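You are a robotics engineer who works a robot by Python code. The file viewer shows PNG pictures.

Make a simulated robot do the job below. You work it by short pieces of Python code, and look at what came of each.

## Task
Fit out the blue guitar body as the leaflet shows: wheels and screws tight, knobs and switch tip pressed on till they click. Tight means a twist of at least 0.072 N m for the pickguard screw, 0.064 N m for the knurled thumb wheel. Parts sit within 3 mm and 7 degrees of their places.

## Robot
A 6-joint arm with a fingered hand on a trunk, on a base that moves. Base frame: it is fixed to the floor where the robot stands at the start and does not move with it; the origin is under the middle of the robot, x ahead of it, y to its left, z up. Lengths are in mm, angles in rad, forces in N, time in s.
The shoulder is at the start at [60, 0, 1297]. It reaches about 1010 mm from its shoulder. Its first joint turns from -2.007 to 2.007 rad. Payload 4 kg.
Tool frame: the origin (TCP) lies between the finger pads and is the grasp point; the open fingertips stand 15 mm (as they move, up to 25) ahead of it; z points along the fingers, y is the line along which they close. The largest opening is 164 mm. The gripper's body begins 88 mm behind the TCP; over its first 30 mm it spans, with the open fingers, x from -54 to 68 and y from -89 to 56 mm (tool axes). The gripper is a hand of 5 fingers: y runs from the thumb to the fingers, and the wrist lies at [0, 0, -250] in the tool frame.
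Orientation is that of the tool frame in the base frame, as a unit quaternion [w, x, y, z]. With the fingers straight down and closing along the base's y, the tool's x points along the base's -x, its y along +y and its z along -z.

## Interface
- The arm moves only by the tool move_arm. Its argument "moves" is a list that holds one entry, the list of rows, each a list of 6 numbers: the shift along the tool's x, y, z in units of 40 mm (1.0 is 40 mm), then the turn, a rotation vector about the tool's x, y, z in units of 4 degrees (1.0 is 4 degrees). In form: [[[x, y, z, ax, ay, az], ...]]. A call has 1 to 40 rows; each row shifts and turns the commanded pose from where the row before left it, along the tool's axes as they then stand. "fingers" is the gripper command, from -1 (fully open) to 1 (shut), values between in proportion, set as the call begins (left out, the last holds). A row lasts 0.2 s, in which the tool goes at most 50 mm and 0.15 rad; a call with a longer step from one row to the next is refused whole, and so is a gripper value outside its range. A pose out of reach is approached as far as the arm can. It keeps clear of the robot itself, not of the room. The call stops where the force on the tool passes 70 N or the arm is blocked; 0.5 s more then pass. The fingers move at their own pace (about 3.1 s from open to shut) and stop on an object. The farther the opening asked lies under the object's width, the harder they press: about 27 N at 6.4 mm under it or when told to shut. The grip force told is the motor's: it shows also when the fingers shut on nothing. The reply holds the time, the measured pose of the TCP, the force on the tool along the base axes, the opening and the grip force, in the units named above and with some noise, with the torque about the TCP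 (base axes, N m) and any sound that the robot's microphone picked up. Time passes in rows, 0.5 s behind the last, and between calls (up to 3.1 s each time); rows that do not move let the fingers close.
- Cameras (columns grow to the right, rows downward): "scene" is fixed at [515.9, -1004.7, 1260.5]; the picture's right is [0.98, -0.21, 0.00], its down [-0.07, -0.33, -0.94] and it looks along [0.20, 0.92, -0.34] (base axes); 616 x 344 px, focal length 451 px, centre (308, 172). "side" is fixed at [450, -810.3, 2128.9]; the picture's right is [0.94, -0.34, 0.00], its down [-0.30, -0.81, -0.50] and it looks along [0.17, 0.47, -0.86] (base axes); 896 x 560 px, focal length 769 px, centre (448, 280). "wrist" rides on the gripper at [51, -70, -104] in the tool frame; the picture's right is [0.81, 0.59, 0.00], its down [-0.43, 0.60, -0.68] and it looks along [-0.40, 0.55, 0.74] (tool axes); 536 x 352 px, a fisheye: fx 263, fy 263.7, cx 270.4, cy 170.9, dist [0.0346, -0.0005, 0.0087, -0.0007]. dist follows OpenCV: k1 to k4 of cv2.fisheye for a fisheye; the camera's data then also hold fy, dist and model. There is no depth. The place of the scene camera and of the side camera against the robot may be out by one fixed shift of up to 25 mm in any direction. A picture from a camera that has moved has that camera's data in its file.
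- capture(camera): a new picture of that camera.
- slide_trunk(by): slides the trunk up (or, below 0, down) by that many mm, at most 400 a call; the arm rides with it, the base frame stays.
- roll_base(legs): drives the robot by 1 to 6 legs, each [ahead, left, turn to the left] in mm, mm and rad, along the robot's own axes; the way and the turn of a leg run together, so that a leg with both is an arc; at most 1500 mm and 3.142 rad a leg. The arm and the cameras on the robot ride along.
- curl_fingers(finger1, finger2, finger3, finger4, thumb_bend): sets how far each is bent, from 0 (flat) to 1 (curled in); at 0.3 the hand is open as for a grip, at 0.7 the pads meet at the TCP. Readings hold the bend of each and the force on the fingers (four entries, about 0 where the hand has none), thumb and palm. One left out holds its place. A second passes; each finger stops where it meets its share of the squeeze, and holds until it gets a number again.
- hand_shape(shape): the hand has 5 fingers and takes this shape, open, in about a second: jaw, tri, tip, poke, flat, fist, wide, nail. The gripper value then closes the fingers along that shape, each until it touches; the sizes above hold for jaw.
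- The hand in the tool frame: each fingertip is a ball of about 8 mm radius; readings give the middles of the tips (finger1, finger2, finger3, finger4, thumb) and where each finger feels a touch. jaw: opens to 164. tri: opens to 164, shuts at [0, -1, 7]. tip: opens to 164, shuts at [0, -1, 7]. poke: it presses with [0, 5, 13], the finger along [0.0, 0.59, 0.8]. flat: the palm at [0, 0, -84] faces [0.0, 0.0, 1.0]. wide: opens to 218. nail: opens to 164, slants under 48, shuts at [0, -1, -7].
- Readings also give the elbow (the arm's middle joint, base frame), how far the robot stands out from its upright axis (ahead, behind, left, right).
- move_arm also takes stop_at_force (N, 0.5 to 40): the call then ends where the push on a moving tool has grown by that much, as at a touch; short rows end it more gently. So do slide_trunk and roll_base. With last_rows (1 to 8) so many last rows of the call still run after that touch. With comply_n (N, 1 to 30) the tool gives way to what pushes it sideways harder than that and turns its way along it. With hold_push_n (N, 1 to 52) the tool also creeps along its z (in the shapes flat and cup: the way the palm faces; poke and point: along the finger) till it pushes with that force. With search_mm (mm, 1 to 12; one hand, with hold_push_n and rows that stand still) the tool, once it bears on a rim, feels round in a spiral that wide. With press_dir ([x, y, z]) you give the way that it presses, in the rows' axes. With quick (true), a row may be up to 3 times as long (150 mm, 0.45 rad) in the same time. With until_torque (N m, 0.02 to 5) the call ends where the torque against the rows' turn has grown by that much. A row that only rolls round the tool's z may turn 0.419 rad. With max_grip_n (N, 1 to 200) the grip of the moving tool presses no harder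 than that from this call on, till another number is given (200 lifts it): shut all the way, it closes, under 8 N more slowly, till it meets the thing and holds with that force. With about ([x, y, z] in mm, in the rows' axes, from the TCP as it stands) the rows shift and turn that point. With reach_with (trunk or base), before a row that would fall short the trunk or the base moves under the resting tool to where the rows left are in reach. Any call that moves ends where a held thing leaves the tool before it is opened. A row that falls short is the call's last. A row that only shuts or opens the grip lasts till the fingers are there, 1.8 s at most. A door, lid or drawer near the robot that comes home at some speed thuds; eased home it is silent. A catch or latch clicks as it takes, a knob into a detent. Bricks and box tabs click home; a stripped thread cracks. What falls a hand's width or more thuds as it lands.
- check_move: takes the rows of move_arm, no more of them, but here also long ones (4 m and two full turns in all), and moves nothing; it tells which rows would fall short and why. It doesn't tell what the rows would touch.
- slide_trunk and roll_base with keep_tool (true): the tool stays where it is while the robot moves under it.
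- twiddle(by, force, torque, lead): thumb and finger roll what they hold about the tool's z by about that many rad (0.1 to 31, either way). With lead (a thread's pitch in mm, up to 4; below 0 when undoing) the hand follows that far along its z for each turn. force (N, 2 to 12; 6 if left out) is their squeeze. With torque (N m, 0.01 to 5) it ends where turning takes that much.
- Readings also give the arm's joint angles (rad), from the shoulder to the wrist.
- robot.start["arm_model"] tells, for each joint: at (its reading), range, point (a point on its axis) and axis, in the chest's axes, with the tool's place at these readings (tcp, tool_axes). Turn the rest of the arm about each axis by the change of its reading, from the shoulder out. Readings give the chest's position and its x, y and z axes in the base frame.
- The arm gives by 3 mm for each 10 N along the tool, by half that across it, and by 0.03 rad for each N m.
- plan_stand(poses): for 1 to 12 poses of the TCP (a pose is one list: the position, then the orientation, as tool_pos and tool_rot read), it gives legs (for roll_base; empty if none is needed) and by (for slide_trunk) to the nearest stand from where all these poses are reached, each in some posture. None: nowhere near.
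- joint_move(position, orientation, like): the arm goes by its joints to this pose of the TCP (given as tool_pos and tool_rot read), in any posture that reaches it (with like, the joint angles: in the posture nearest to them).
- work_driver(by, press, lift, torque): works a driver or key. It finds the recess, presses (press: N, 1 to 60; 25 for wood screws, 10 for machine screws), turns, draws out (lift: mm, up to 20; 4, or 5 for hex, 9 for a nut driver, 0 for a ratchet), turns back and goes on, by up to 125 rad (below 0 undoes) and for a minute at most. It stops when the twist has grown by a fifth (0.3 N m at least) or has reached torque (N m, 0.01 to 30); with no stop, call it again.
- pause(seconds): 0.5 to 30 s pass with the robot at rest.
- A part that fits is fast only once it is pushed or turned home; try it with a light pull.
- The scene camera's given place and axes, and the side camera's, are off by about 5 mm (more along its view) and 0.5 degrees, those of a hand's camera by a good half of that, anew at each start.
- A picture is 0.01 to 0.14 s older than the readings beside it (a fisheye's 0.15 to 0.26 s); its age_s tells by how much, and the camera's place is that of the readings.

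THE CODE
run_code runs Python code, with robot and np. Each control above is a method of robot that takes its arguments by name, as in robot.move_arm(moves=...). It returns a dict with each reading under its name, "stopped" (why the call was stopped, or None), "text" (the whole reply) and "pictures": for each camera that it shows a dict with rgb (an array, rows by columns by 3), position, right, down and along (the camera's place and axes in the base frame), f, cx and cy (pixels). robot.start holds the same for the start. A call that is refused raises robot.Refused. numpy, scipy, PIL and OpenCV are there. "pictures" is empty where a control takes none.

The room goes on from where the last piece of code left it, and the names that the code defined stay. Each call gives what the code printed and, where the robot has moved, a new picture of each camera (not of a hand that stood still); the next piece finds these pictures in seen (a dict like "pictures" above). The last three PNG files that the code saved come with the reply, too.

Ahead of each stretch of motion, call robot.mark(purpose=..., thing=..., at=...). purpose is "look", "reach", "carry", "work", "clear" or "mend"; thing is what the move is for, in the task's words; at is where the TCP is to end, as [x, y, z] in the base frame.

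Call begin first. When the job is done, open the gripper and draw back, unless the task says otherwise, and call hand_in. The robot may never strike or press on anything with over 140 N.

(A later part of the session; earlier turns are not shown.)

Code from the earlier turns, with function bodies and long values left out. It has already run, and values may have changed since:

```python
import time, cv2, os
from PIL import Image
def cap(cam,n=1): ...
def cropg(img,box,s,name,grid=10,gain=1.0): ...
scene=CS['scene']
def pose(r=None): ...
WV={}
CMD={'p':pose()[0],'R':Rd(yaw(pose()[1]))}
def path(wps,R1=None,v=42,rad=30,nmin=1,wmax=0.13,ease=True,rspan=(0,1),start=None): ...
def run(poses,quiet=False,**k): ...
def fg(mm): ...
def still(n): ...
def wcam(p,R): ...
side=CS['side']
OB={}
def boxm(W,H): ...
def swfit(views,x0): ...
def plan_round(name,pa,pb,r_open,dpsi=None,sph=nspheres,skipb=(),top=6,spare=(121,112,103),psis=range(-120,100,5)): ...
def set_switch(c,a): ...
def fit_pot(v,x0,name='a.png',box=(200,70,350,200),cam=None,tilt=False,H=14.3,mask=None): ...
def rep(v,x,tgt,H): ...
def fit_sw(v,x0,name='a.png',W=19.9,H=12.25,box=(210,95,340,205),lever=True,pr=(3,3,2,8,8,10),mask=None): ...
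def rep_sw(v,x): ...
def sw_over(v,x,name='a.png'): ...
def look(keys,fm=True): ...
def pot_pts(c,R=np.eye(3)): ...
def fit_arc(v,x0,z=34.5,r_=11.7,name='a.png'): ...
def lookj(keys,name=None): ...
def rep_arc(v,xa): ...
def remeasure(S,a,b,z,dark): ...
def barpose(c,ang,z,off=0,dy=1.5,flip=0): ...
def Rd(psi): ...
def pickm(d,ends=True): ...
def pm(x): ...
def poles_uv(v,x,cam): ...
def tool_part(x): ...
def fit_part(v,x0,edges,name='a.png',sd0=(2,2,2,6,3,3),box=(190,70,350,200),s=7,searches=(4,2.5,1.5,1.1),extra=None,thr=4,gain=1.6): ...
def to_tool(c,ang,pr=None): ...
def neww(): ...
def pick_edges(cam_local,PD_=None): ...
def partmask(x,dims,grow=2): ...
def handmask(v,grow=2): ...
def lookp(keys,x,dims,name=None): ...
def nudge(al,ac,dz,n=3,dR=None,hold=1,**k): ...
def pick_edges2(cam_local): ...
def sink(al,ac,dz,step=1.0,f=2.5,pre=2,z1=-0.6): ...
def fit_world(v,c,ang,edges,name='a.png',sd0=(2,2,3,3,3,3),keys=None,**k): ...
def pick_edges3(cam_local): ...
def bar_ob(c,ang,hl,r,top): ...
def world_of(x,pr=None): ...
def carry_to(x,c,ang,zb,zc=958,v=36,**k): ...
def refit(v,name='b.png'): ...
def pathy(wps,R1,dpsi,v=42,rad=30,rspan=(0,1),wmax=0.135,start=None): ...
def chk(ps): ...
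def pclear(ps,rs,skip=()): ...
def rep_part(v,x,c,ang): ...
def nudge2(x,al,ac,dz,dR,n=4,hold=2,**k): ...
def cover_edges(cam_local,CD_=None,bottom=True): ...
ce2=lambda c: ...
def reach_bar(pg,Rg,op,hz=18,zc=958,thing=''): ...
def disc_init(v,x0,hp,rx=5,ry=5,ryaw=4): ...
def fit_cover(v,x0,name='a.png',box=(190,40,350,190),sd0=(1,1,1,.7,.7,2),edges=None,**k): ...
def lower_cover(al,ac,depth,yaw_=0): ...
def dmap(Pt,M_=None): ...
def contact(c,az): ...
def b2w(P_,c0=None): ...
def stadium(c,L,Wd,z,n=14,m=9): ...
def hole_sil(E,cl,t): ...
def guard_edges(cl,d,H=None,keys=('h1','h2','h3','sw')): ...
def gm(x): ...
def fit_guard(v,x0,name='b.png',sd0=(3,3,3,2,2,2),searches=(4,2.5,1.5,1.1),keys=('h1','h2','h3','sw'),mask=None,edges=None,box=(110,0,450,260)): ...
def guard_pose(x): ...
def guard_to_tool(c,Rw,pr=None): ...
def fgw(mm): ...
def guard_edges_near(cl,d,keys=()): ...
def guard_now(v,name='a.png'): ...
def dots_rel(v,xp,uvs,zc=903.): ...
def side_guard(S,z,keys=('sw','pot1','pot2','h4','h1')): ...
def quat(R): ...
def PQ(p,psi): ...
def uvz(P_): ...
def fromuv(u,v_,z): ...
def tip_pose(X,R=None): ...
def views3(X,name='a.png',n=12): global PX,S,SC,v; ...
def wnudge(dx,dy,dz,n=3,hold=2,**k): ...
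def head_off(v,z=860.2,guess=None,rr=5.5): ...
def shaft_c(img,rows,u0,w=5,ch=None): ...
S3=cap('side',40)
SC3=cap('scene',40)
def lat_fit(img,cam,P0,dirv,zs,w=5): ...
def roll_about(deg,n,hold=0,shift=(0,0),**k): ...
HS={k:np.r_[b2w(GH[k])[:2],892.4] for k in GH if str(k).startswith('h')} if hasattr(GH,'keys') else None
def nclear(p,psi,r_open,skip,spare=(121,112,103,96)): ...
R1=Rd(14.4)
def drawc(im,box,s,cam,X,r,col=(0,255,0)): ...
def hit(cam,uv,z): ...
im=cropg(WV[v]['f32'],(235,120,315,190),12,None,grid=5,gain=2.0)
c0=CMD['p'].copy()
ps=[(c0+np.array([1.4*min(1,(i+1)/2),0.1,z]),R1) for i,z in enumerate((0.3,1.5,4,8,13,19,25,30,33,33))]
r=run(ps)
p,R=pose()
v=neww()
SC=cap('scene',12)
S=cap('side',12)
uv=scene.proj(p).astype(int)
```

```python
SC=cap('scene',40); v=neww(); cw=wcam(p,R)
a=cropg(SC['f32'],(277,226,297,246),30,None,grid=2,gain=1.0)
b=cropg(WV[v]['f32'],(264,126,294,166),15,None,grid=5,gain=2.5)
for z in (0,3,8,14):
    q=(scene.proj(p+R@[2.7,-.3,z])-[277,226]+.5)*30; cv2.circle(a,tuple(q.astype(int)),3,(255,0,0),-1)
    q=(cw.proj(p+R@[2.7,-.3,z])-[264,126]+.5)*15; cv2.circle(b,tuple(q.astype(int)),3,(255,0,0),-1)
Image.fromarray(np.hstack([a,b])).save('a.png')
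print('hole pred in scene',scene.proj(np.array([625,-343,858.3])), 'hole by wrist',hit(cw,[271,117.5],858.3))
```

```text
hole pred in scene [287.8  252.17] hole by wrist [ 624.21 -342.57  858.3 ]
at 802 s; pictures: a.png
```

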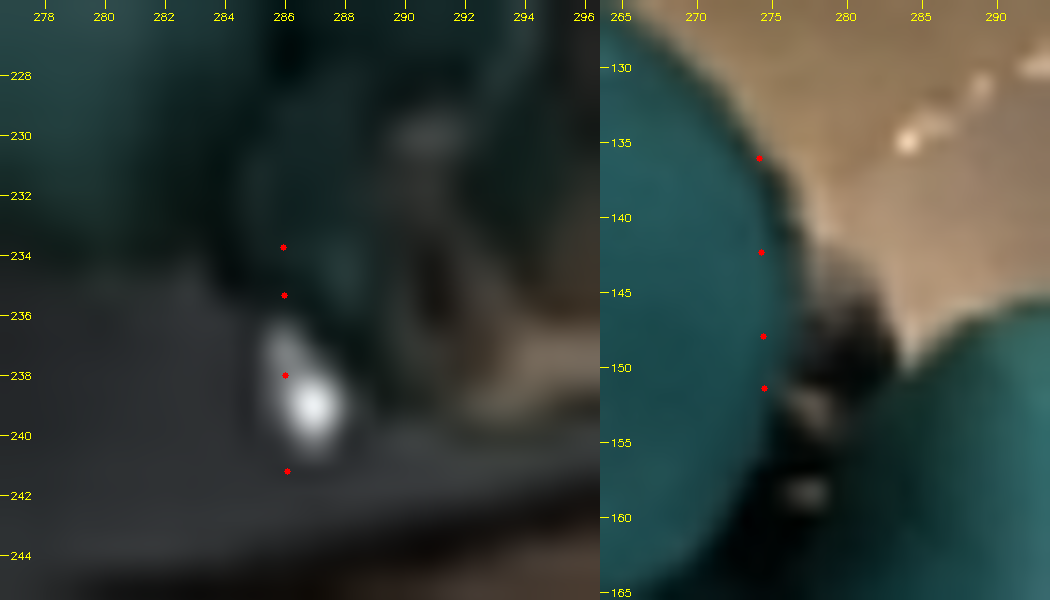

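```python
OBS1=[(p.copy(),R.copy(),np.array([287.3,241.3]))]
R2=Rd(50)
ps=pathy([[622,-325,928],[618,-290,932]],R2,50-14.4,v=25)
print(len(ps))
r=run(ps+[ps[-1]]); print(r.get('touch'))
p,R=pose()
def shank_view(zs=(0,3,8,14),c=(2.7,-.3),gs=1.2):
    global SC,v,S
    p,R=pose(); SC=cap('scene',40); S=cap('side',24); v=neww(); cw=wcam(p,R); out=[]
    for q,cm,w,s_,g in ((SC,scene,10,24,gs),(S,side,10,24,1.3),(WV[v],cw,20,12,2.2)):
        uv=cm.proj(p+R@[c[0],c[1],7]).astype(int); box=(uv[0]-w*7//10,uv[1]-w,uv[0]+w*7//10,uv[1]+w)
        im=cropg(q['f32'],box,s_,None,grid=2 if w==10 else 5,gain=g)
        for z in zs:
            k=(cm.proj(p+R@[c[0],c[1],z])-box[:2]+.5)*s_; cv2.circle(im,tuple(k.astype(int)),2,(255,0,0),-1)
        out.append(np.pad(im,((0,0),(0,4),(0,0)))); print(np.round(cm.proj(p+R@[c[0],c[1],14]),2),end=' ')
    Image.fromarray(np.hstack(out)).save('a.png')
shank_view()
```

```text
6
{'t': 803.8, 'tool_pos': [616.4, -290.9, 931.2], 'tool_rot': [0.0, -0.421, 0.907, 0.001], 'wrist_force': [-0.9, -0.2, -0.1], 'wrist_torque': [0.02, 0.0, 0.01], 'finger_gap': 3.2, 'finger_force': 4.9, 'stopped': None}
   >> ['touch: [-, [5.2, 3.2, -0.8], [1.1, 4.3, -1.7], -, [2.8, -3.8, 0.0]]', "joints allow a turn about the tool's z of: [5.76, -0.175]"]
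   err [-1.6 -0.9 -0.8] [ 0.1   0.05 -0.2 ] tips [[94.4, -31.1, 3.8], [6.3, 8.0, -7.4], [-5.7, 5.4, -7.7], [-102.1, -33.0, -1.9], [-0.1, -9.9, -6.4]] ff [0.1, 3.3, 2.3, 0.0, 4.1, 0.0]
[None, [5.2, 3.2, -0.8], [1.1, 4.3, -1.7], None, [2.8, -3.8, 0.0]]
[276.66 208.93] [433.8  353.64] [274.14 136.05]
at 804 s; pictures: scene, wrist, side, a.png
```

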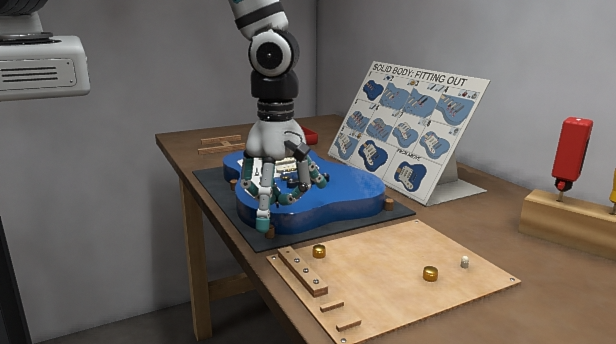

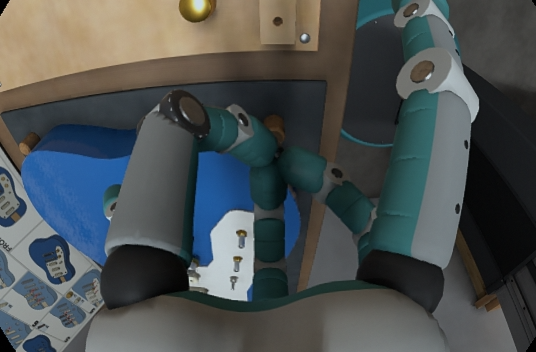

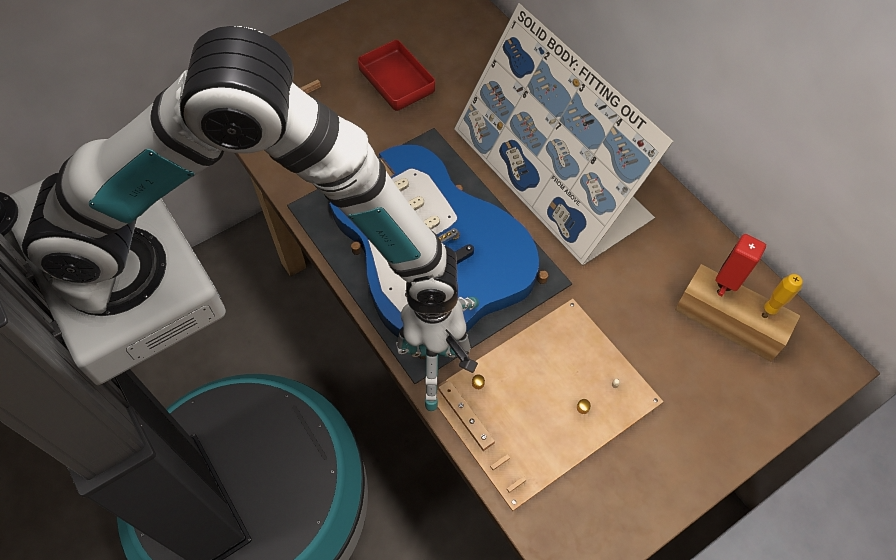

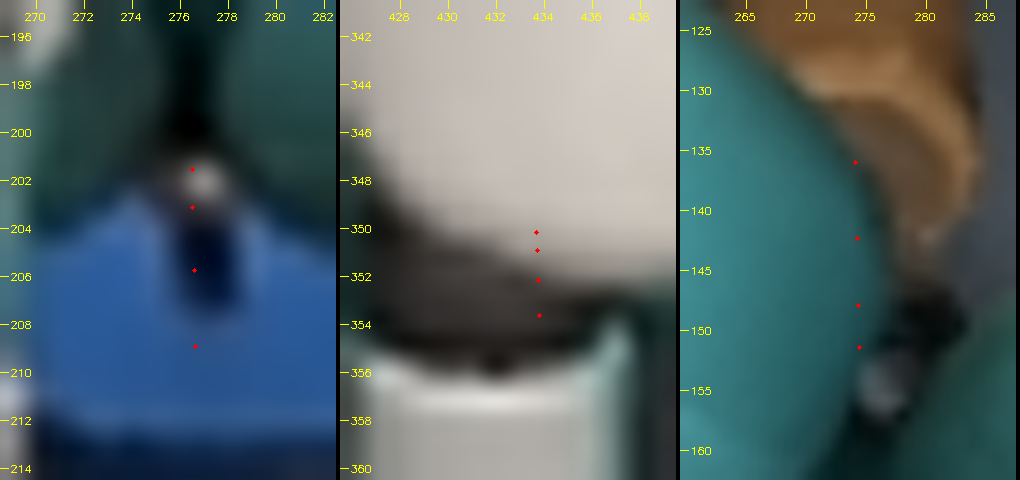

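```python
ST=np.array([0.8,-0.6,13.3])
tgt=np.r_[HS['h1'][:2],892.4+15]-R2@ST
ps=path([[600,-120,945],tgt+[0,-25,16],tgt],R2,v=40)
print(len(ps))
r=run(ps+[ps[-1]]); print(r.get('touch'))
p,R=pose(); v=neww(); cw=wcam(p,R)
box=(215,60,335,180); im=cropg(WV[v]['f32'],box,7,None,grid=10,gain=1.2); drawc(im,box,7,cw,HS['h1'],2.75); drawc(im,box,7,cw,np.r_[(p+R@ST)[:2],892.4],2,(255,0,0))
Image.fromarray(im).save('a.png')
```

```text
12
{'t': 807.2, 'tool_pos': [587.4, 61.0, 921.2], 'tool_rot': [0.0, -0.42, 0.907, 0.0], 'wrist_force': [0.5, 0.5, 0.3], 'wrist_torque': [0.0, -0.02, 0.01], 'finger_gap': 3.2, 'finger_force': 4.7, 'stopped': None}
   >> ['touch: [-, [4.0, 2.5, -0.4], [0.5, 3.9, -1.9], -, [3.1, -5.9, 0.0]]', "joints allow a turn about the tool's z of: [4.887, -1.047]"]
   err [-2.62 -0.56  0.5 ] [ 0.    0.   -0.31] tips [[94.4, -31.1, 3.8], [6.3, 8.0, -7.4], [-5.7, 5.4, -7.7], [-102.1, -33.0, -1.9], [-0.1, -9.9, -6.4]] ff [0.1, 2.8, 2.3, 0.1, 3.7, 0.0]
[None, [4.0, 2.5, -0.4], [0.5, 3.9, -1.9], None, [3.1, -5.9, 0.0]]
at 807 s; pictures: scene, wrist, side, a.png
```

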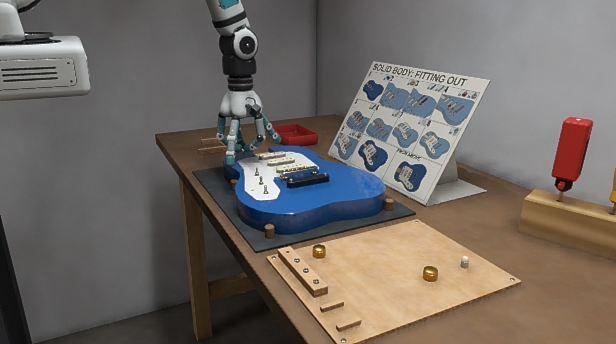

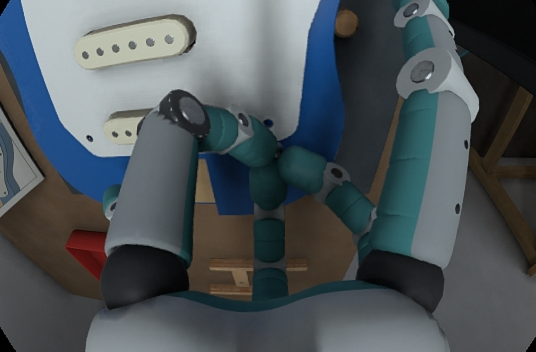

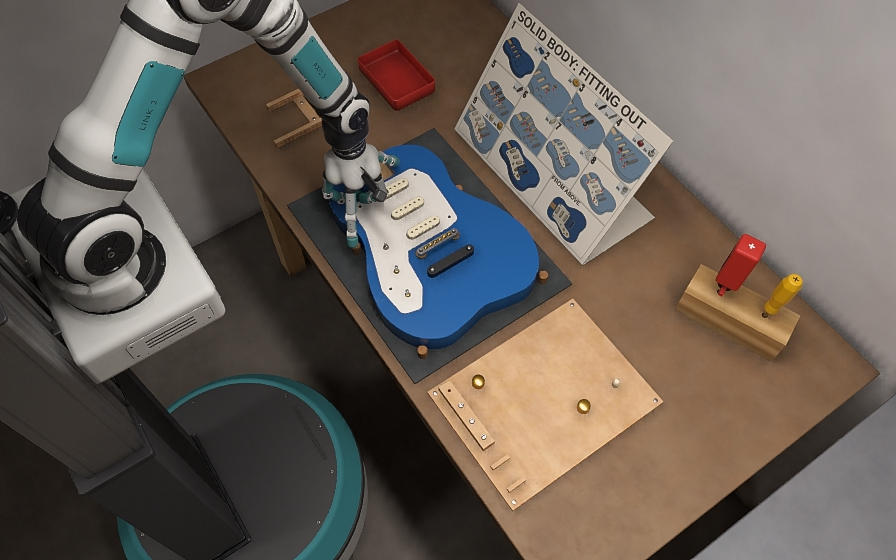

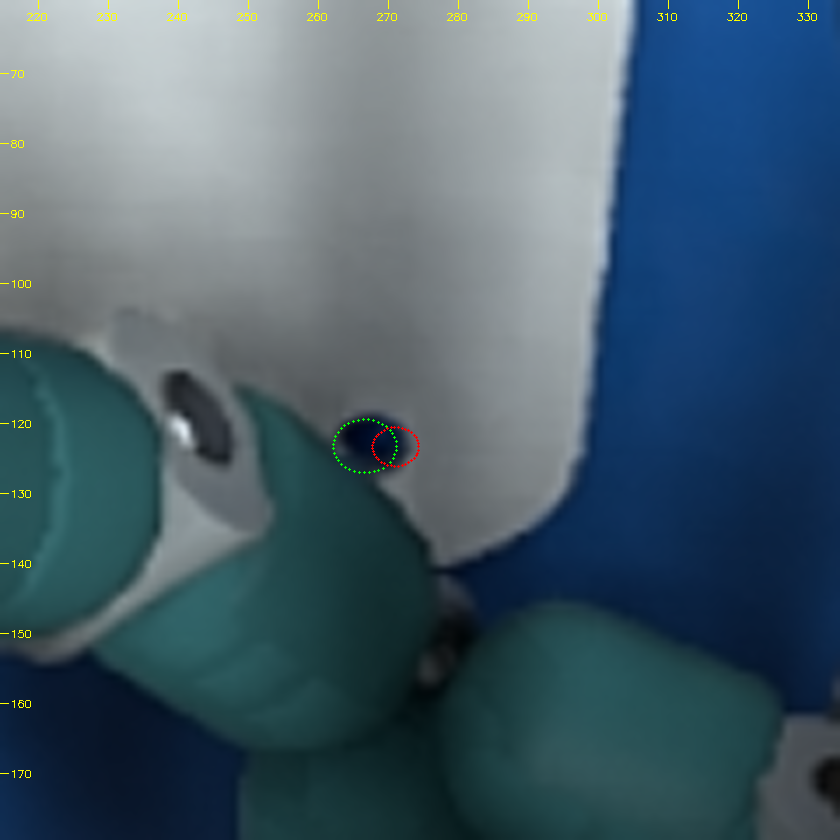

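```python
H1=hit(cw,[267.7,123.0],892.4); vref=v; T_=p+R@ST; print(H1,T_,p-CMD['p'])
def reg_plane(va,vb,centre,z=892.4,half=70,res=0.5,zfun=None):
    """shift (mm) to add to places read in view vb so that they agree with view va (features on plane z)"""
    xs=np.arange(-half,half,res); X,Y=np.meshgrid(centre[0]+xs,centre[1]+xs); Pw=np.stack([X,Y,np.full_like(X,z)],-1).reshape(-1,3); ims=[];ms=[]
    for k in (va,vb):
        c=wcam(*WV[k]['pose']); uv=c.proj(Pw).reshape(*X.shape,2).astype(np.float32)
        im=cv2.remap(WV[k]['f32'],uv[...,0],uv[...,1],cv2.INTER_CUBIC); ims.append(im)
    return ims
print(cw.proj(np.array([[600,60,892.4],[590,50,892.4]])))
dl=H1[:2]-T_[:2]+0.5*(p-CMD['p'])[:2]; print(dl)
c0=CMD['p'].copy(); zs=[2,4.5,7,9.5,11.5,12.5,12.5]
ps=[(c0+np.r_[dl*min(1,(i+1)/3),-z],R2) for i,z in enumerate(zs)]
r=run(ps); print(r.get('touch'))
p,R=pose(); v=neww(); cw=wcam(p,R); print('tip',p+R@ST)
ims=reg_plane(vref,v,H1,half=45,res=0.2)
def mark_c(im,xy,centre,half,res,r,col):
    cv2.circle(im,(int(((xy[0]-centre[0]+half)/res)*16),int(((xy[1]-centre[1]+half)/res)*16)),int(r/res*16),col,1,cv2.LINE_AA,4)
o=[]
for im in ims:
    im=np.clip(im*1.2,0,255).astype(np.uint8).copy(); mark_c(im,H1,H1,45,.2,3,(0,255,0)); o.append(im[::-1])
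Image.fromarray(np.hstack(o)).save('a.png')
```

```text
[589.38  60.22 892.4 ] [587.34  60.   907.9 ] [-2.62 -0.56  0.5 ]
[[250.72 119.34]
 [270.62 108.55]]
[ 0.74 -0.06]
{'t': 809.1, 'tool_pos': [590.7, 58.3, 907.4], 'tool_rot': [0.0, -0.42, 0.907, 0.001], 'wrist_force': [-1.0, 0.1, 0.2], 'wrist_torque': [0.01, -0.03, -0.01], 'finger_gap': 2.3, 'finger_force': 2.9, 'stopped': None}
   >> ['touch: [-, [3.9, 3.3, -2.6], [1.4, 4.4, -2.5], -, [1.5, -5.6, -0.1]]', "joints allow a turn about the tool's z of: [4.887, -1.047]"]
   err [-0.05 -3.2  -0.8 ] [ 0.1   0.05 -0.31] tips [[95.7, -31.4, 1.9], [5.9, 7.8, -7.4], [-6.5, 5.2, -7.8], [-102.1, -33.0, -1.9], [-0.1, -9.9, -6.4]] ff [0.0, 2.9, 1.6, 0.0, 3.1, 0.0]
[None, [3.9, 3.3, -2.6], [1.4, 4.4, -2.5], None, [1.5, -5.6, -0.1]]
tip [590.63  57.33 894.1 ]
at 809 s; pictures: scene, wrist, side, a.png
```

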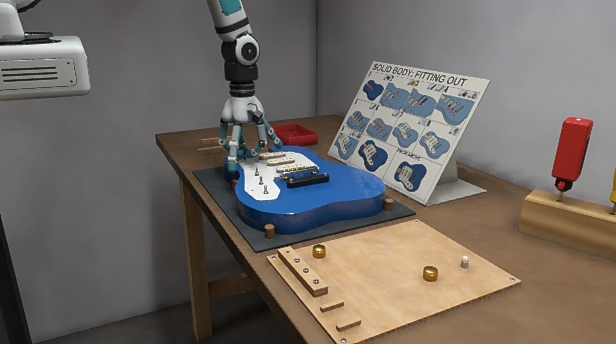

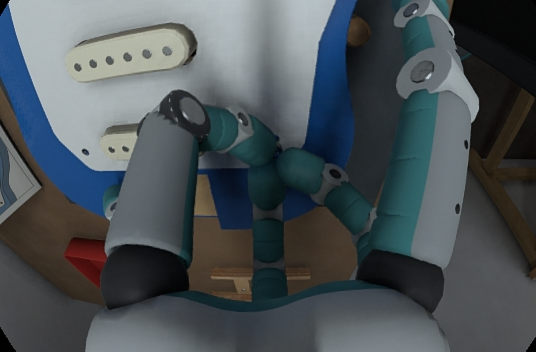

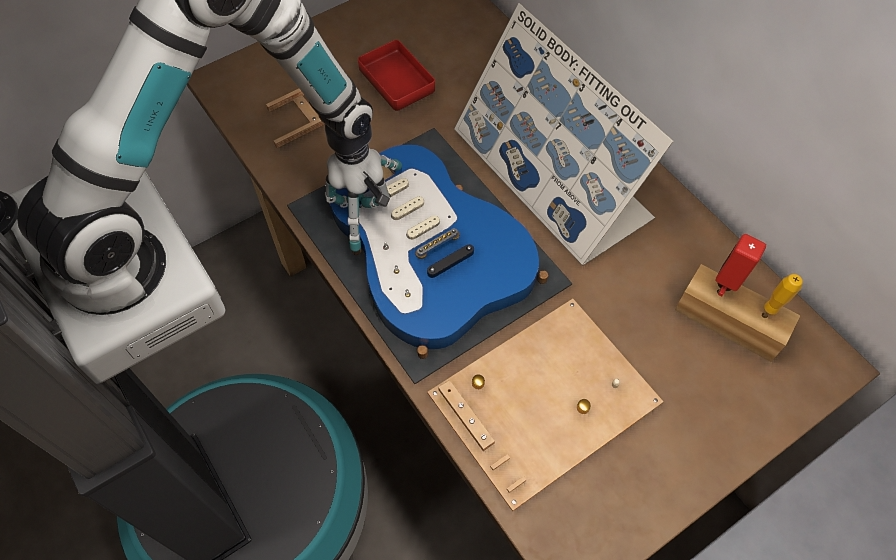

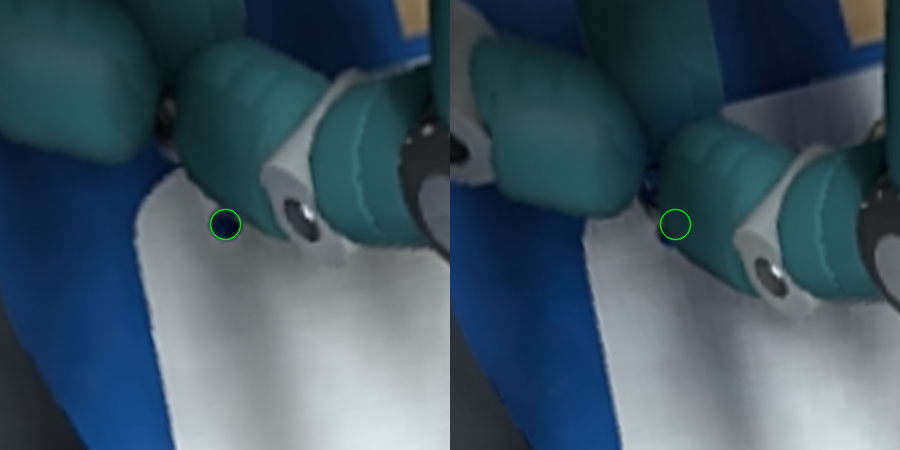

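```python
shank_view(gs=1.3)
box=(255,115,305,170); im=cropg(WV[v]['f32'],box,12,None,grid=5,gain=2.2); drawc(im,box,12,cw,H1,3)
im0=cropg(WV[vref]['f32'],box,12,None,grid=5,gain=2.2)
Image.fromarray(np.hstack([im0,im])).save('b.png')
# pole pieces of the middle cover as landmarks
def dark_c(img,uv,w=5):
    x0,y0=int(uv[0])-w,int(uv[1])-w; g=img[y0:y0+2*w+1,x0:x0+2*w+1].mean(2); m=np.clip(np.percentile(g,85)-g-15,0,None)
    yy,xx=np.mgrid[:2*w+1,:2*w+1]; return np.array([x0+(m*xx).sum()/m.sum(),y0+(m*yy).sum()/m.sum()])
cA=wcam(*WV[vref]['pose'])
for ua,ub,z in (([169,40],[167,52],902.5),([150,42],[147,54],902.5),([116,49],[109,60],902.5),([89,139],[85,152],892.4)):
    a=dark_c(WV[vref]['f32'],ua); b=dark_c(WV[v]['f32'],ub); print(a,b,hit(cA,a,z)-hit(cw,b,z))
```

```text
[244.96 161.  ] [361.05 208.22] [274.14 136.05] [168.42  39.39] [166.54  51.07] [0.72 1.51 0.  ]
[149.57  42.07] [146.2   53.79] [0.83 1.56 0.  ]
[115.19  48.19] [109.14  60.14] [0.84 1.55 0.  ]
[ 89.25 137.9 ] [ 84.93 151.47] [0.74 1.89 0.  ]
at 809 s; pictures: a.png, b.png
```

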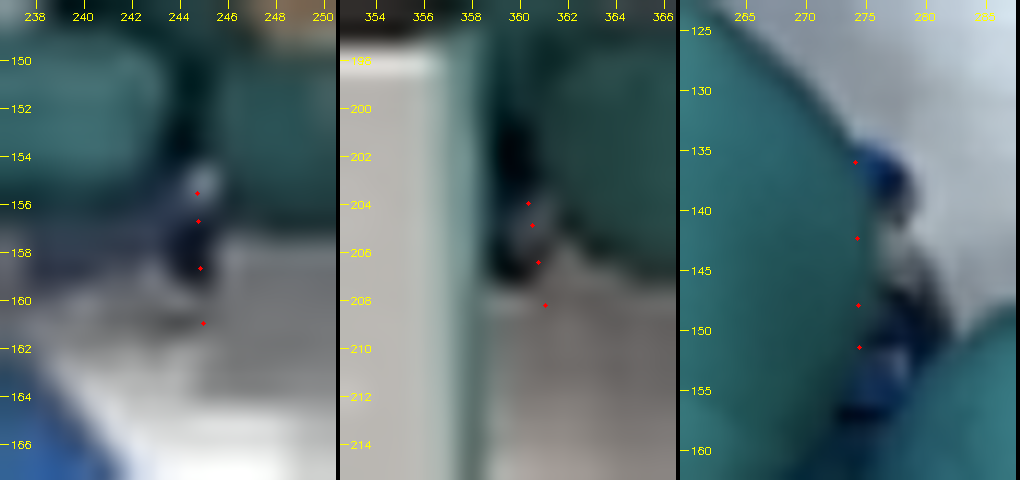

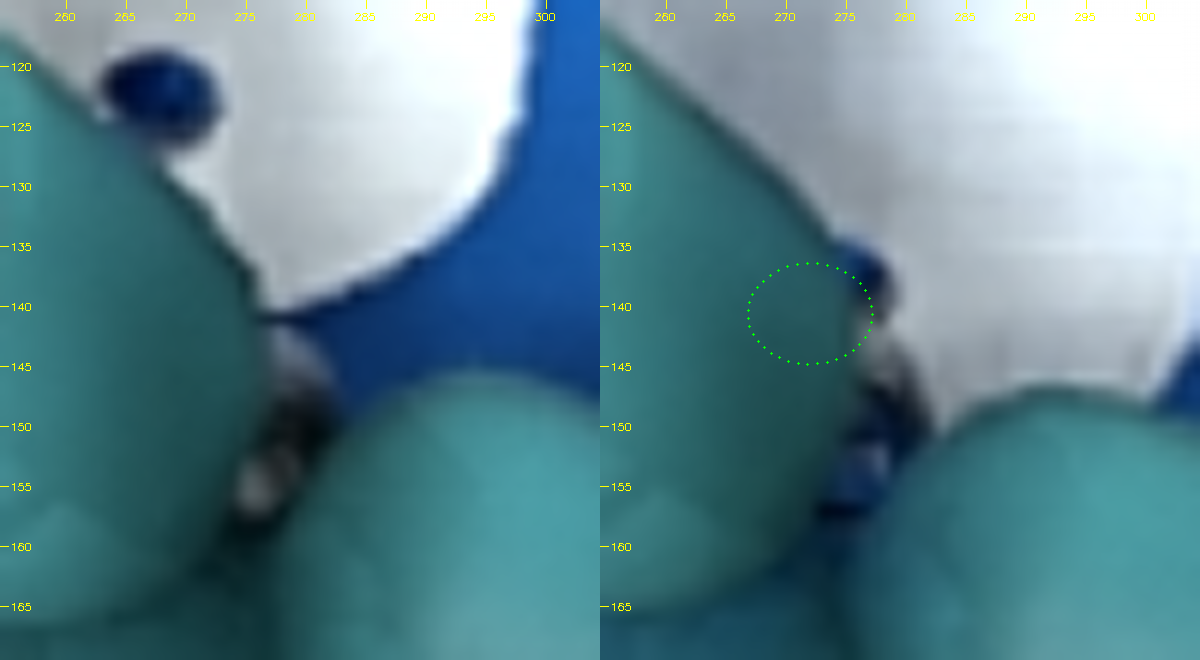

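```python
SCa=cap('scene',60); Sa=cap('side',60)
o=[]
for q in (SC3,SCa): o.append(cropg(q['f32'],(238,150,252,166),20,None,grid=2,gain=1.0 if q is SC3 else 1.6))
for q in (S3,Sa): o.append(cropg(q['f32'],(354,199,368,215),20,None,grid=2,gain=1.0 if q is S3 else 2.0))
Image.fromarray(np.hstack(o)).save('a.png')
np.set_printoptions(linewidth=200)
print(np.round(SCa['f32'][153:164,241:249].mean(2)).astype(int)); print(np.round(SC3['f32'][158:164,241:249].mean(2)).astype(int))
print(np.round(Sa['f32'][202:211,357:365].mean(2)).astype(int))
Hc=np.array([588.6,58.7,892.4]); print(scene.proj(Hc),side.proj(Hc))
box=(266,128,290,162); im=cropg(WV[v]['f32'],box,20,'b.png',grid=2,gain=2.6)
```

```text
[[ 70  62  42  12  29  50  53  55]
 [ 68  59  32  15  36  48  51  52]
 [ 48  41  32  45  92  46  44  46]
 [ 34  36  41  53  61  34  37  38]
 [ 46  50  49  33  25  46  49  38]
 [ 49  49  53  23  31  89  88  82]
 [ 65  70  86  41  34  86  85  86]
 [ 85  82  84  90  72  87  89  90]
 [ 85  81  71  62  76  87  91  92]
 [104 108  98 110 106  93  91  90]
 [129 133 127 131 108  96  95  98]]
[[ 99 100 116 173 199 237 234 230]
 [173 199 236 233 226 225 222 220]
 [232 226 226 224 221 220 219 218]
 [222 220 203 177 186 219 220 220]
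 [218 219 221 221 221 221 221 221]
 [221 219 220 221 222 221 221 221]]
[[112  91  15   7  31  41  42  43]
 [114  90  23   8  26  38  41  43]
 [114  89  29  28  50  36  41  43]
 [118  89  35  48  55  28  35  39]
 [119  90  18  36  39  67  30  32]
 [120  86  32  19  60  77  75  64]
 [120  86  90  85  71  74  70  73]
 [121  82  83  81  79  83  76  72]
 [121  82  86  86  82  85  82  78]]
[244.65 161.06] [360.42 207.56]
at 809 s; pictures: a.png, b.png
```

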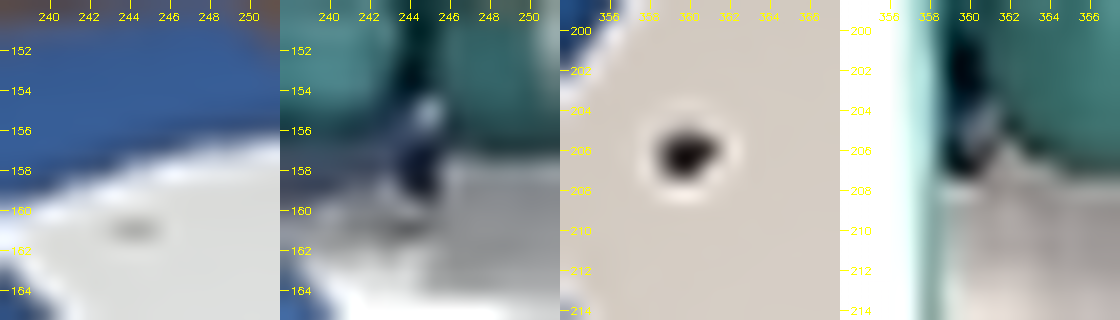

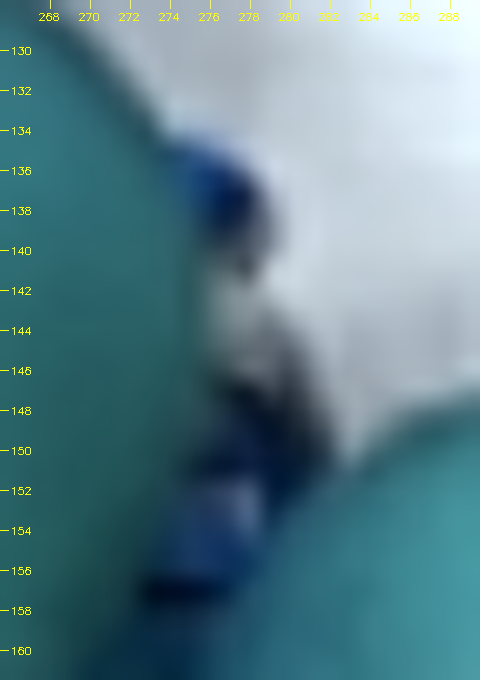

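```python
def landm(vb,va,LM):
    cA=wcam(*WV[va]['pose']); cB=wcam(*WV[vb]['pose']); o=[]
    for ua,z in LM:
        a=dark_c(WV[va]['f32'],ua); X=hit(cA,a,z); b=dark_c(WV[vb]['f32'],np.round(cB.proj(X)),6); b=dark_c(WV[vb]['f32'],np.round(b)); o.append((X-hit(cB,b,z))[:2])
    return np.median(o,0),np.std(o,0)
LM=[([169,40],902.5),([150,42],902.5),([116,49],902.5),([89,139],892.4)]
c0=CMD['p'].copy()
ps=[(c0+np.r_[np.array([-0.6,-0.2])*min(1,(i+1)/2),-z],R2) for i,z in enumerate((0.8,1.6,2.4,3.2,4.0,4.8))]
r=run(ps,stop_at_force=1.8); print(r.get('touch'))
p,R=pose(); shank_view(c=(2,-.6),gs=1.5); sh=landm(v,vref,LM); print(sh,'true tcp',p[:2]+sh[0],'hole',H1)
```

```text
{'t': 810.5, 'tool_pos': [589.7, 61.5, 904.1], 'tool_rot': [0.0, -0.421, 0.907, 0.0], 'wrist_force': [-1.2, 0.3, 0.1], 'wrist_torque': [0.0, 0.03, 0.02], 'finger_gap': 2.5, 'finger_force': 3.7, 'stopped': None}
   >> ['touch: [-, [3.7, 4.3, -1.8], -, -, [2.3, -5.4, 0.3]]', "joints allow a turn about the tool's z of: [4.887, -1.047]"]
   err [-0.45  0.2   0.7 ] [ 0.   0.  -0.2] tips [[98.7, -32.0, -0.5], [5.9, 7.8, -7.4], [-4.6, 4.8, -8.0], [-101.5, -32.9, -0.9], [-0.1, -9.9, -6.4]] ff [0.0, 3.4, 0.0, 0.0, 2.5, 0.0]
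[None, [3.7, 4.3, -1.8], None, None, [2.3, -5.4, 0.3]]
[244.77 161.83] [360.54 207.85] [272.82 136.3 ] (array([1.94, 0.21]), array([0.09, 0.12])) true tcp [591.64  61.71] hole [589.38  60.22 892.4 ]
at 810 s; pictures: scene, wrist, side, a.png
```

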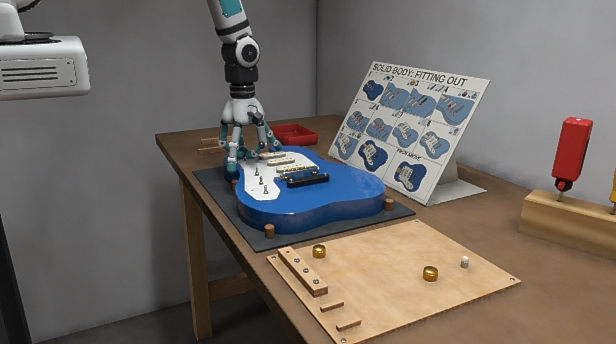

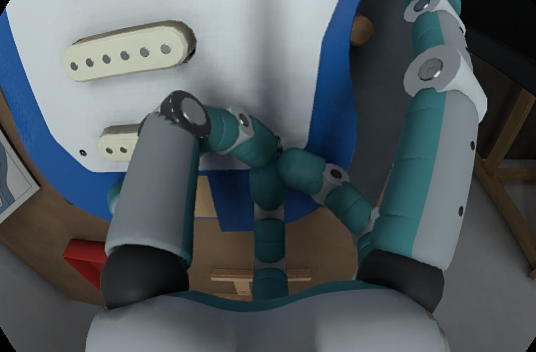

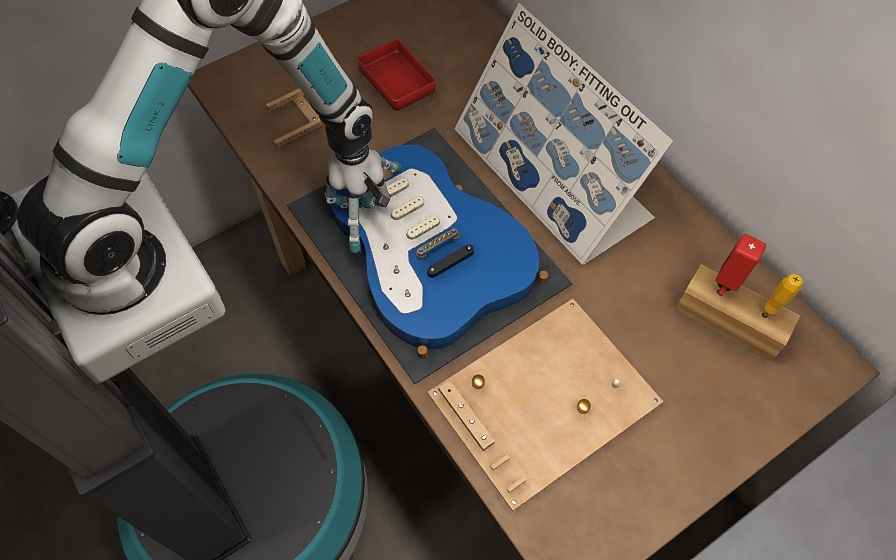

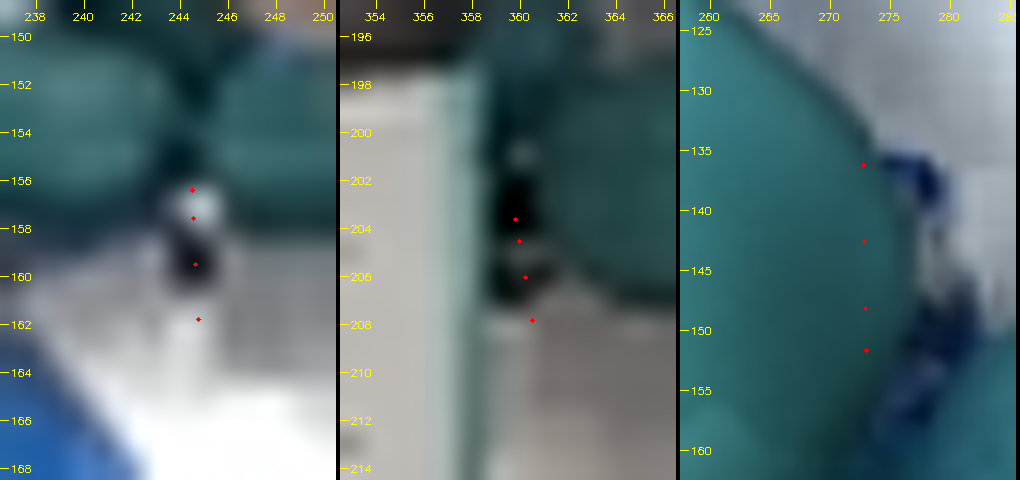

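```python
print(np.round(SC['f32'][153:165,241:249].mean(2)).astype(int))
print(np.round(S['f32'][202:211,357:365].mean(2)).astype(int))
cw=wcam(p,R); box=(266,128,290,162); im=cropg(WV[v]['f32'],box,20,None,grid=2,gain=2.4); drawc(im,box,20,cw,H1-np.r_[sh[0],0],3)
Image.fromarray(im).save('b.png')
r=robot.pause(seconds=0.5) if False else None
```

```text
[[ 65  57  52  34  27  53  54  53]
 [ 60  55  42  33  45  55  54  51]
 [ 65  62  33  15  36  63  62  60]
 [ 53  43  25  29  50  48  53  50]
 [ 35  32  33  80 125  52  35  37]
 [ 39  45  47  45  82  56  36  35]
 [ 69  77  91  29  31  83  72  71]
 [ 94  90  90  43  36  84  83  84]
 [ 96  95 104  92  96  88  85  85]
 [107 114 107 138 126  88  87  86]
 [119 131 126 144 129  95  93  92]
 [143 140 140 147 134 116 110 106]]
[[124  95  28  10  32  41  45  43]
 [124  96  16   1  32  43  47  45]
 [126  96  17   4  25  41  45  42]
 [126  96  38  53  48  40  43  45]
 [130  95  17  27  24  55  37  39]
 [130  91  37  30  73  79  74  43]
 [128  88 102 102  80  77  76  77]
 [129  86  91 101  85  82  80  81]
 [129  85  96 104  88  88  85  83]]
at 810 s; pictures: b.png
```

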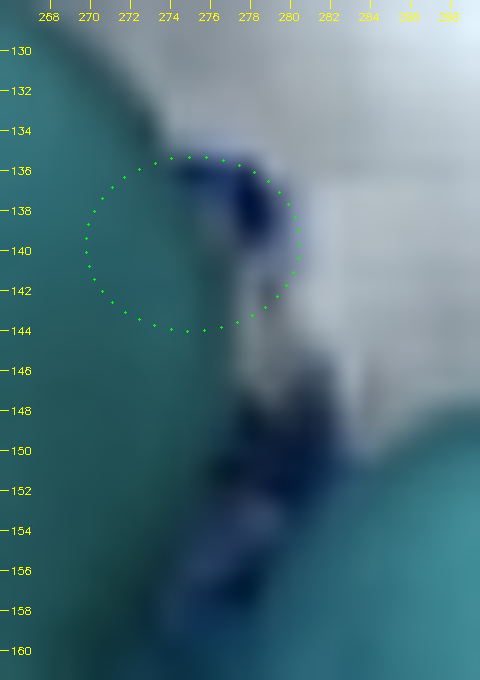

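```python
c0=CMD['p'].copy()
ps=[(c0+np.r_[np.array([-0.8,0.5])*min(1,(i+1)/2),-z],R2) for i,z in enumerate((0.7,1.4,2.1,2.8,3.5,4.2,4.9))]
r=run(ps,stop_at_force=1.8); print(r.get('touch'))
p,R=pose(); shank_view(c=(2,-.6),gs=1.5); sh=landm(v,vref,LM); print(sh,'true tcp',p[:2]+sh[0],'hole',H1)
```

```text
{'t': 812.3, 'tool_pos': [588.5, 61.6, 899.5], 'tool_rot': [0.0, -0.421, 0.907, 0.0], 'wrist_force': [0.5, 0.4, -0.2], 'wrist_torque': [0.0, 0.03, 0.02], 'finger_gap': 2.9, 'finger_force': 4.4, 'stopped': "stopped in row 7: the force on the tool changed by as much as was asked; the commanded pose now lies on the row's line, as far along as the tool got"}
   >> ['touch: [-, [4.4, 2.4, -1.6], [0.1, 2.9, -1.5], -, [2.7, -5.2, -0.9]]', "joints allow a turn about the tool's z of: [4.887, -1.047]", "stopped in row 7: the force on the tool changed by as much as was asked; the commanded pose now lies on the row's line, as far along as the tool got"]
   err [0. 0. 0.] [ 0.   0.  -0.2] tips [[96.2, -31.1, 1.3], [7.2, 8.4, -6.9], [-4.7, 5.5, -7.7], [-100.4, -32.3, 0.0], [-0.2, -9.2, -8.7]] ff [0.0, 2.7, 2.1, 0.0, 3.5, 0.1]
[None, [4.4, 2.4, -1.6], [0.1, 2.9, -1.5], None, [2.7, -5.2, -0.9]]
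[244.37 163.61] [360.16 209.36] [272.82 136.3 ] (array([ 1.97, -1.33]), array([0.09, 0.18])) true tcp [590.47  60.27] hole [589.38  60.22 892.4 ]
at 812 s; pictures: scene, wrist, side, a.png
```

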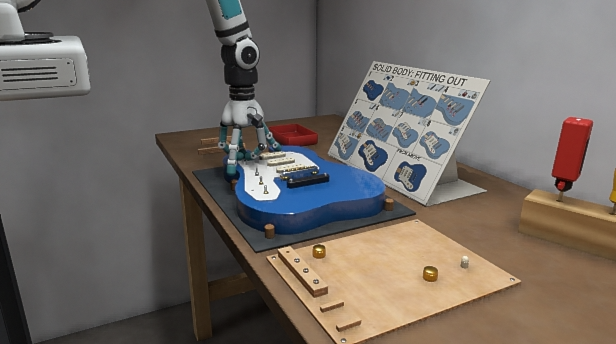

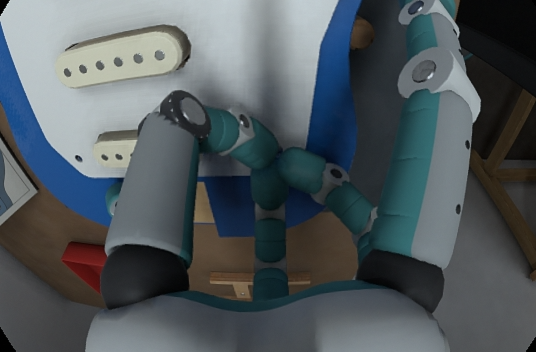

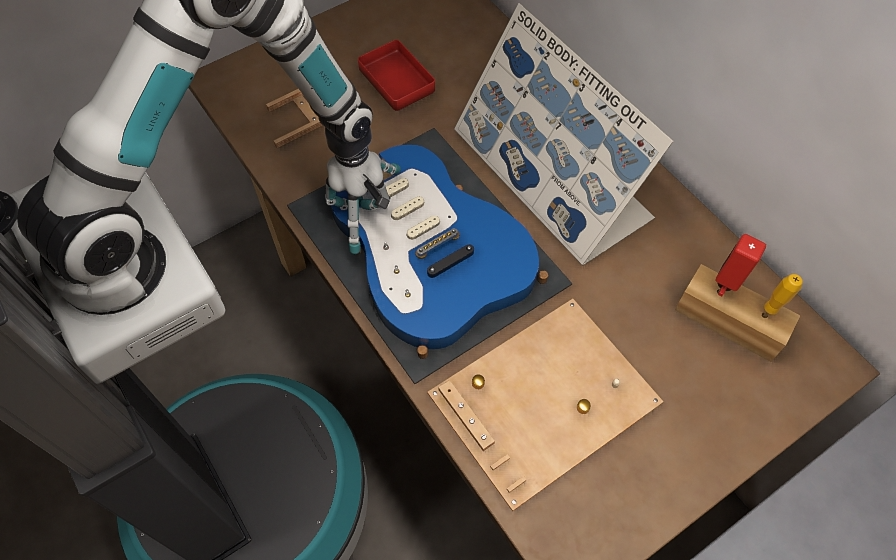

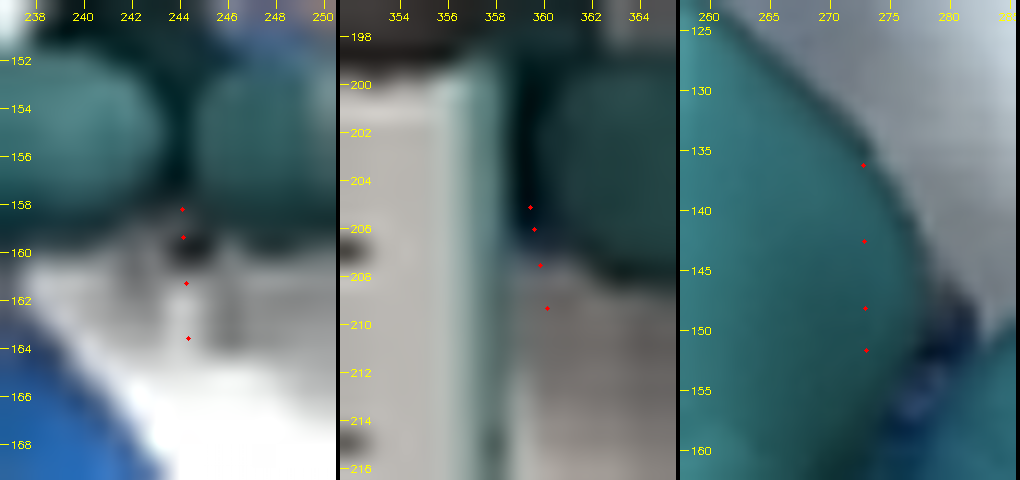

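```python
CMD['R']=R2; c0=CMD['p'].copy()
robot.mark(purpose='clear',thing='pickguard screw 1',at=list(map(float,c0+[0,0,35])))
ps=still(3)+[(c0+[0,0,z],R2) for z in (2,7,15,25,33)]
r=run(ps,fingers=fg(17),max_grip_n=200)
v=neww(); SC=cap('scene',30); p,R=pose(); cw=wcam(p,R); uv=cw.proj(H1+[0,0,4]).astype(int)
Image.fromarray(np.hstack([cropg(WV[v]['f32'],(uv[0]-20,uv[1]-20,uv[0]+20,uv[1]+20),12,None,grid=5,gain=1.2),cropg(SC['f32'],(234,150,254,170),24,None,grid=2,gain=1.0)])).save('a.png')
OB['sc1']=[(H1[:2].copy(),H1[:2].copy(),4.8,901.)]
for psi in range(-45,56,5):
    s='%4d '%psi
    for k in ('h2','h3','h4'):
        a,b=nclear(np.r_[HS[k][:2],899.3],psi,15,('body',),spare=(119,110,102,97)); s+='| %s %5.1f %-5s %5.1f %-6s'%(k,a[0],a[1][:5],b[0],b[1][:6])
    print(s)
```

```text
{'t': 815.2, 'tool_pos': [588.2, 60.0, 932.3], 'tool_rot': [0.0, -0.421, 0.907, 0.0], 'wrist_force': [-0.1, 0.1, -0.6], 'wrist_torque': [-0.02, 0.02, 0.02], 'finger_gap': 16.6, 'finger_force': 0.0, 'stopped': None}
   >> ["joints allow a turn about the tool's z of: [4.887, -1.047]"]
   err [-0.3 -1.6 -0.2] [ 0.   0.  -0.2] tips [[113.3, -36.6, -11.3], [9.4, 12.6, -6.5], [-9.9, 12.7, -6.4], [-112.4, -37.3, -11.3], [0.1, -16.4, -7.6]] ff [0.0, 0.0, 0.0, 0.0, 0.0, 0.1]
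 -45 | h2  -3.5 pk1    35.4 pk3   | h3   1.1 pk3   -14.7 pk2   | h4   4.4 pot1p  37.6 pegs  
 -40 | h2  -3.3 pk1    41.9 pk1   | h3   1.8 bridg -14.7 pk2   | h4   7.4 pot1p  43.9 pegs  
 -35 | h2  -2.4 pk1    35.4 pk1   | h3  -0.9 bridg -11.1 pk2   | h4   9.8 pot1p  44.1 pot2p 
 -30 | h2  -1.1 pk1    28.5 pk1   | h3  -3.4 bridg  -3.1 pk2   | h4   7.1 pot1p  43.3 pot2p 
 -25 | h2   0.7 pk1    21.0 pk1   | h3  -5.6 bridg   5.2 pk2   | h4   4.1 pot1p  43.0 pot2p 
 -20 | h2   2.5 pk1    13.5 pk1   | h3  -7.2 bridg   0.2 pk3   | h4   1.0 pot1p  43.0 pot2p 
 -15 | h2   4.2 pk1     6.2 pk1   | h3  -7.3 bridg  -5.1 pk3   | h4  -2.0 pot1p  37.3 tailp 
 -10 | h2   5.9 pk1    -0.9 pk1   | h3  -7.3 bridg  -7.9 pk3   | h4  -5.0 pot1p  30.3 tailp 
  -5 | h2   7.5 pk1    -6.9 pk1   | h3  -7.3 bridg  -7.0 pk3   | h4  -7.7 pot1p  23.3 tailp 
   0 | h2   8.8 pk1   -10.4 pk1   | h3  -6.5 bridg  -3.0 pk3   | h4  -8.7 pot1p  16.1 tailp 
   5 | h2  10.1 pk1    -9.5 pk1   | h3  -3.6 bridg   3.0 pk3   | h4  -8.4 pot1p   8.9 tailp 
  10 | h2  11.3 pk1    -5.1 pk1   | h3  -0.2 bridg  -1.7 post1 | h4  -5.8 pot1p   1.3 tailp 
  15 | h2  10.1 pk1     1.4 pk1   | h3  -0.5 pk3    -9.7 post1 | h4  -2.9 pot1p  -6.5 tailp 
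  20 | h2   8.8 pk1     1.2 pk2   | h3  -1.8 pk3   -15.7 bridge| h4   0.1 pot1p -13.3 tailp 
  25 | h2   7.5 pk1    -7.3 pk2   | h3  -3.0 pk3   -11.4 bridge| h4   1.5 pot2p -14.8 tailp 
  30 | h2   5.9 pk1   -12.5 pk2   | h3  -3.9 pk3    -6.1 bridge| h4  -1.1 pot2p  -7.6 tailp 
  35 | h2   4.3 pk1   -14.7 pk2   | h3  -4.3 pk3    -2.4 tailp | h4  -3.8 pot2p   0.6 tailp 
  40 | h2   2.5 pk1   -14.7 pk2   | h3  -4.3 pk3    -7.5 tailp | h4  -6.8 pot2p  -3.3 bridge
  45 | h2   0.7 pk1   -10.9 pk2   | h3  -4.3 pk3   -10.3 tailp | h4  -9.7 pot2p -11.8 bridge
  50 | h2  -1.0 pk1    -6.3 pk2   | h3  -4.3 pk3   -13.2 tailp | h4  -9.7 pot2p -15.4 bridge
  55 | h2  -2.4 pk1    -2.0 pk2   | h3  -4.3 pk3   -15.7 tailp | h4  -8.9 pot2p  -9.5 post1
at 815 s; pictures: scene, wrist, side, a.png
```

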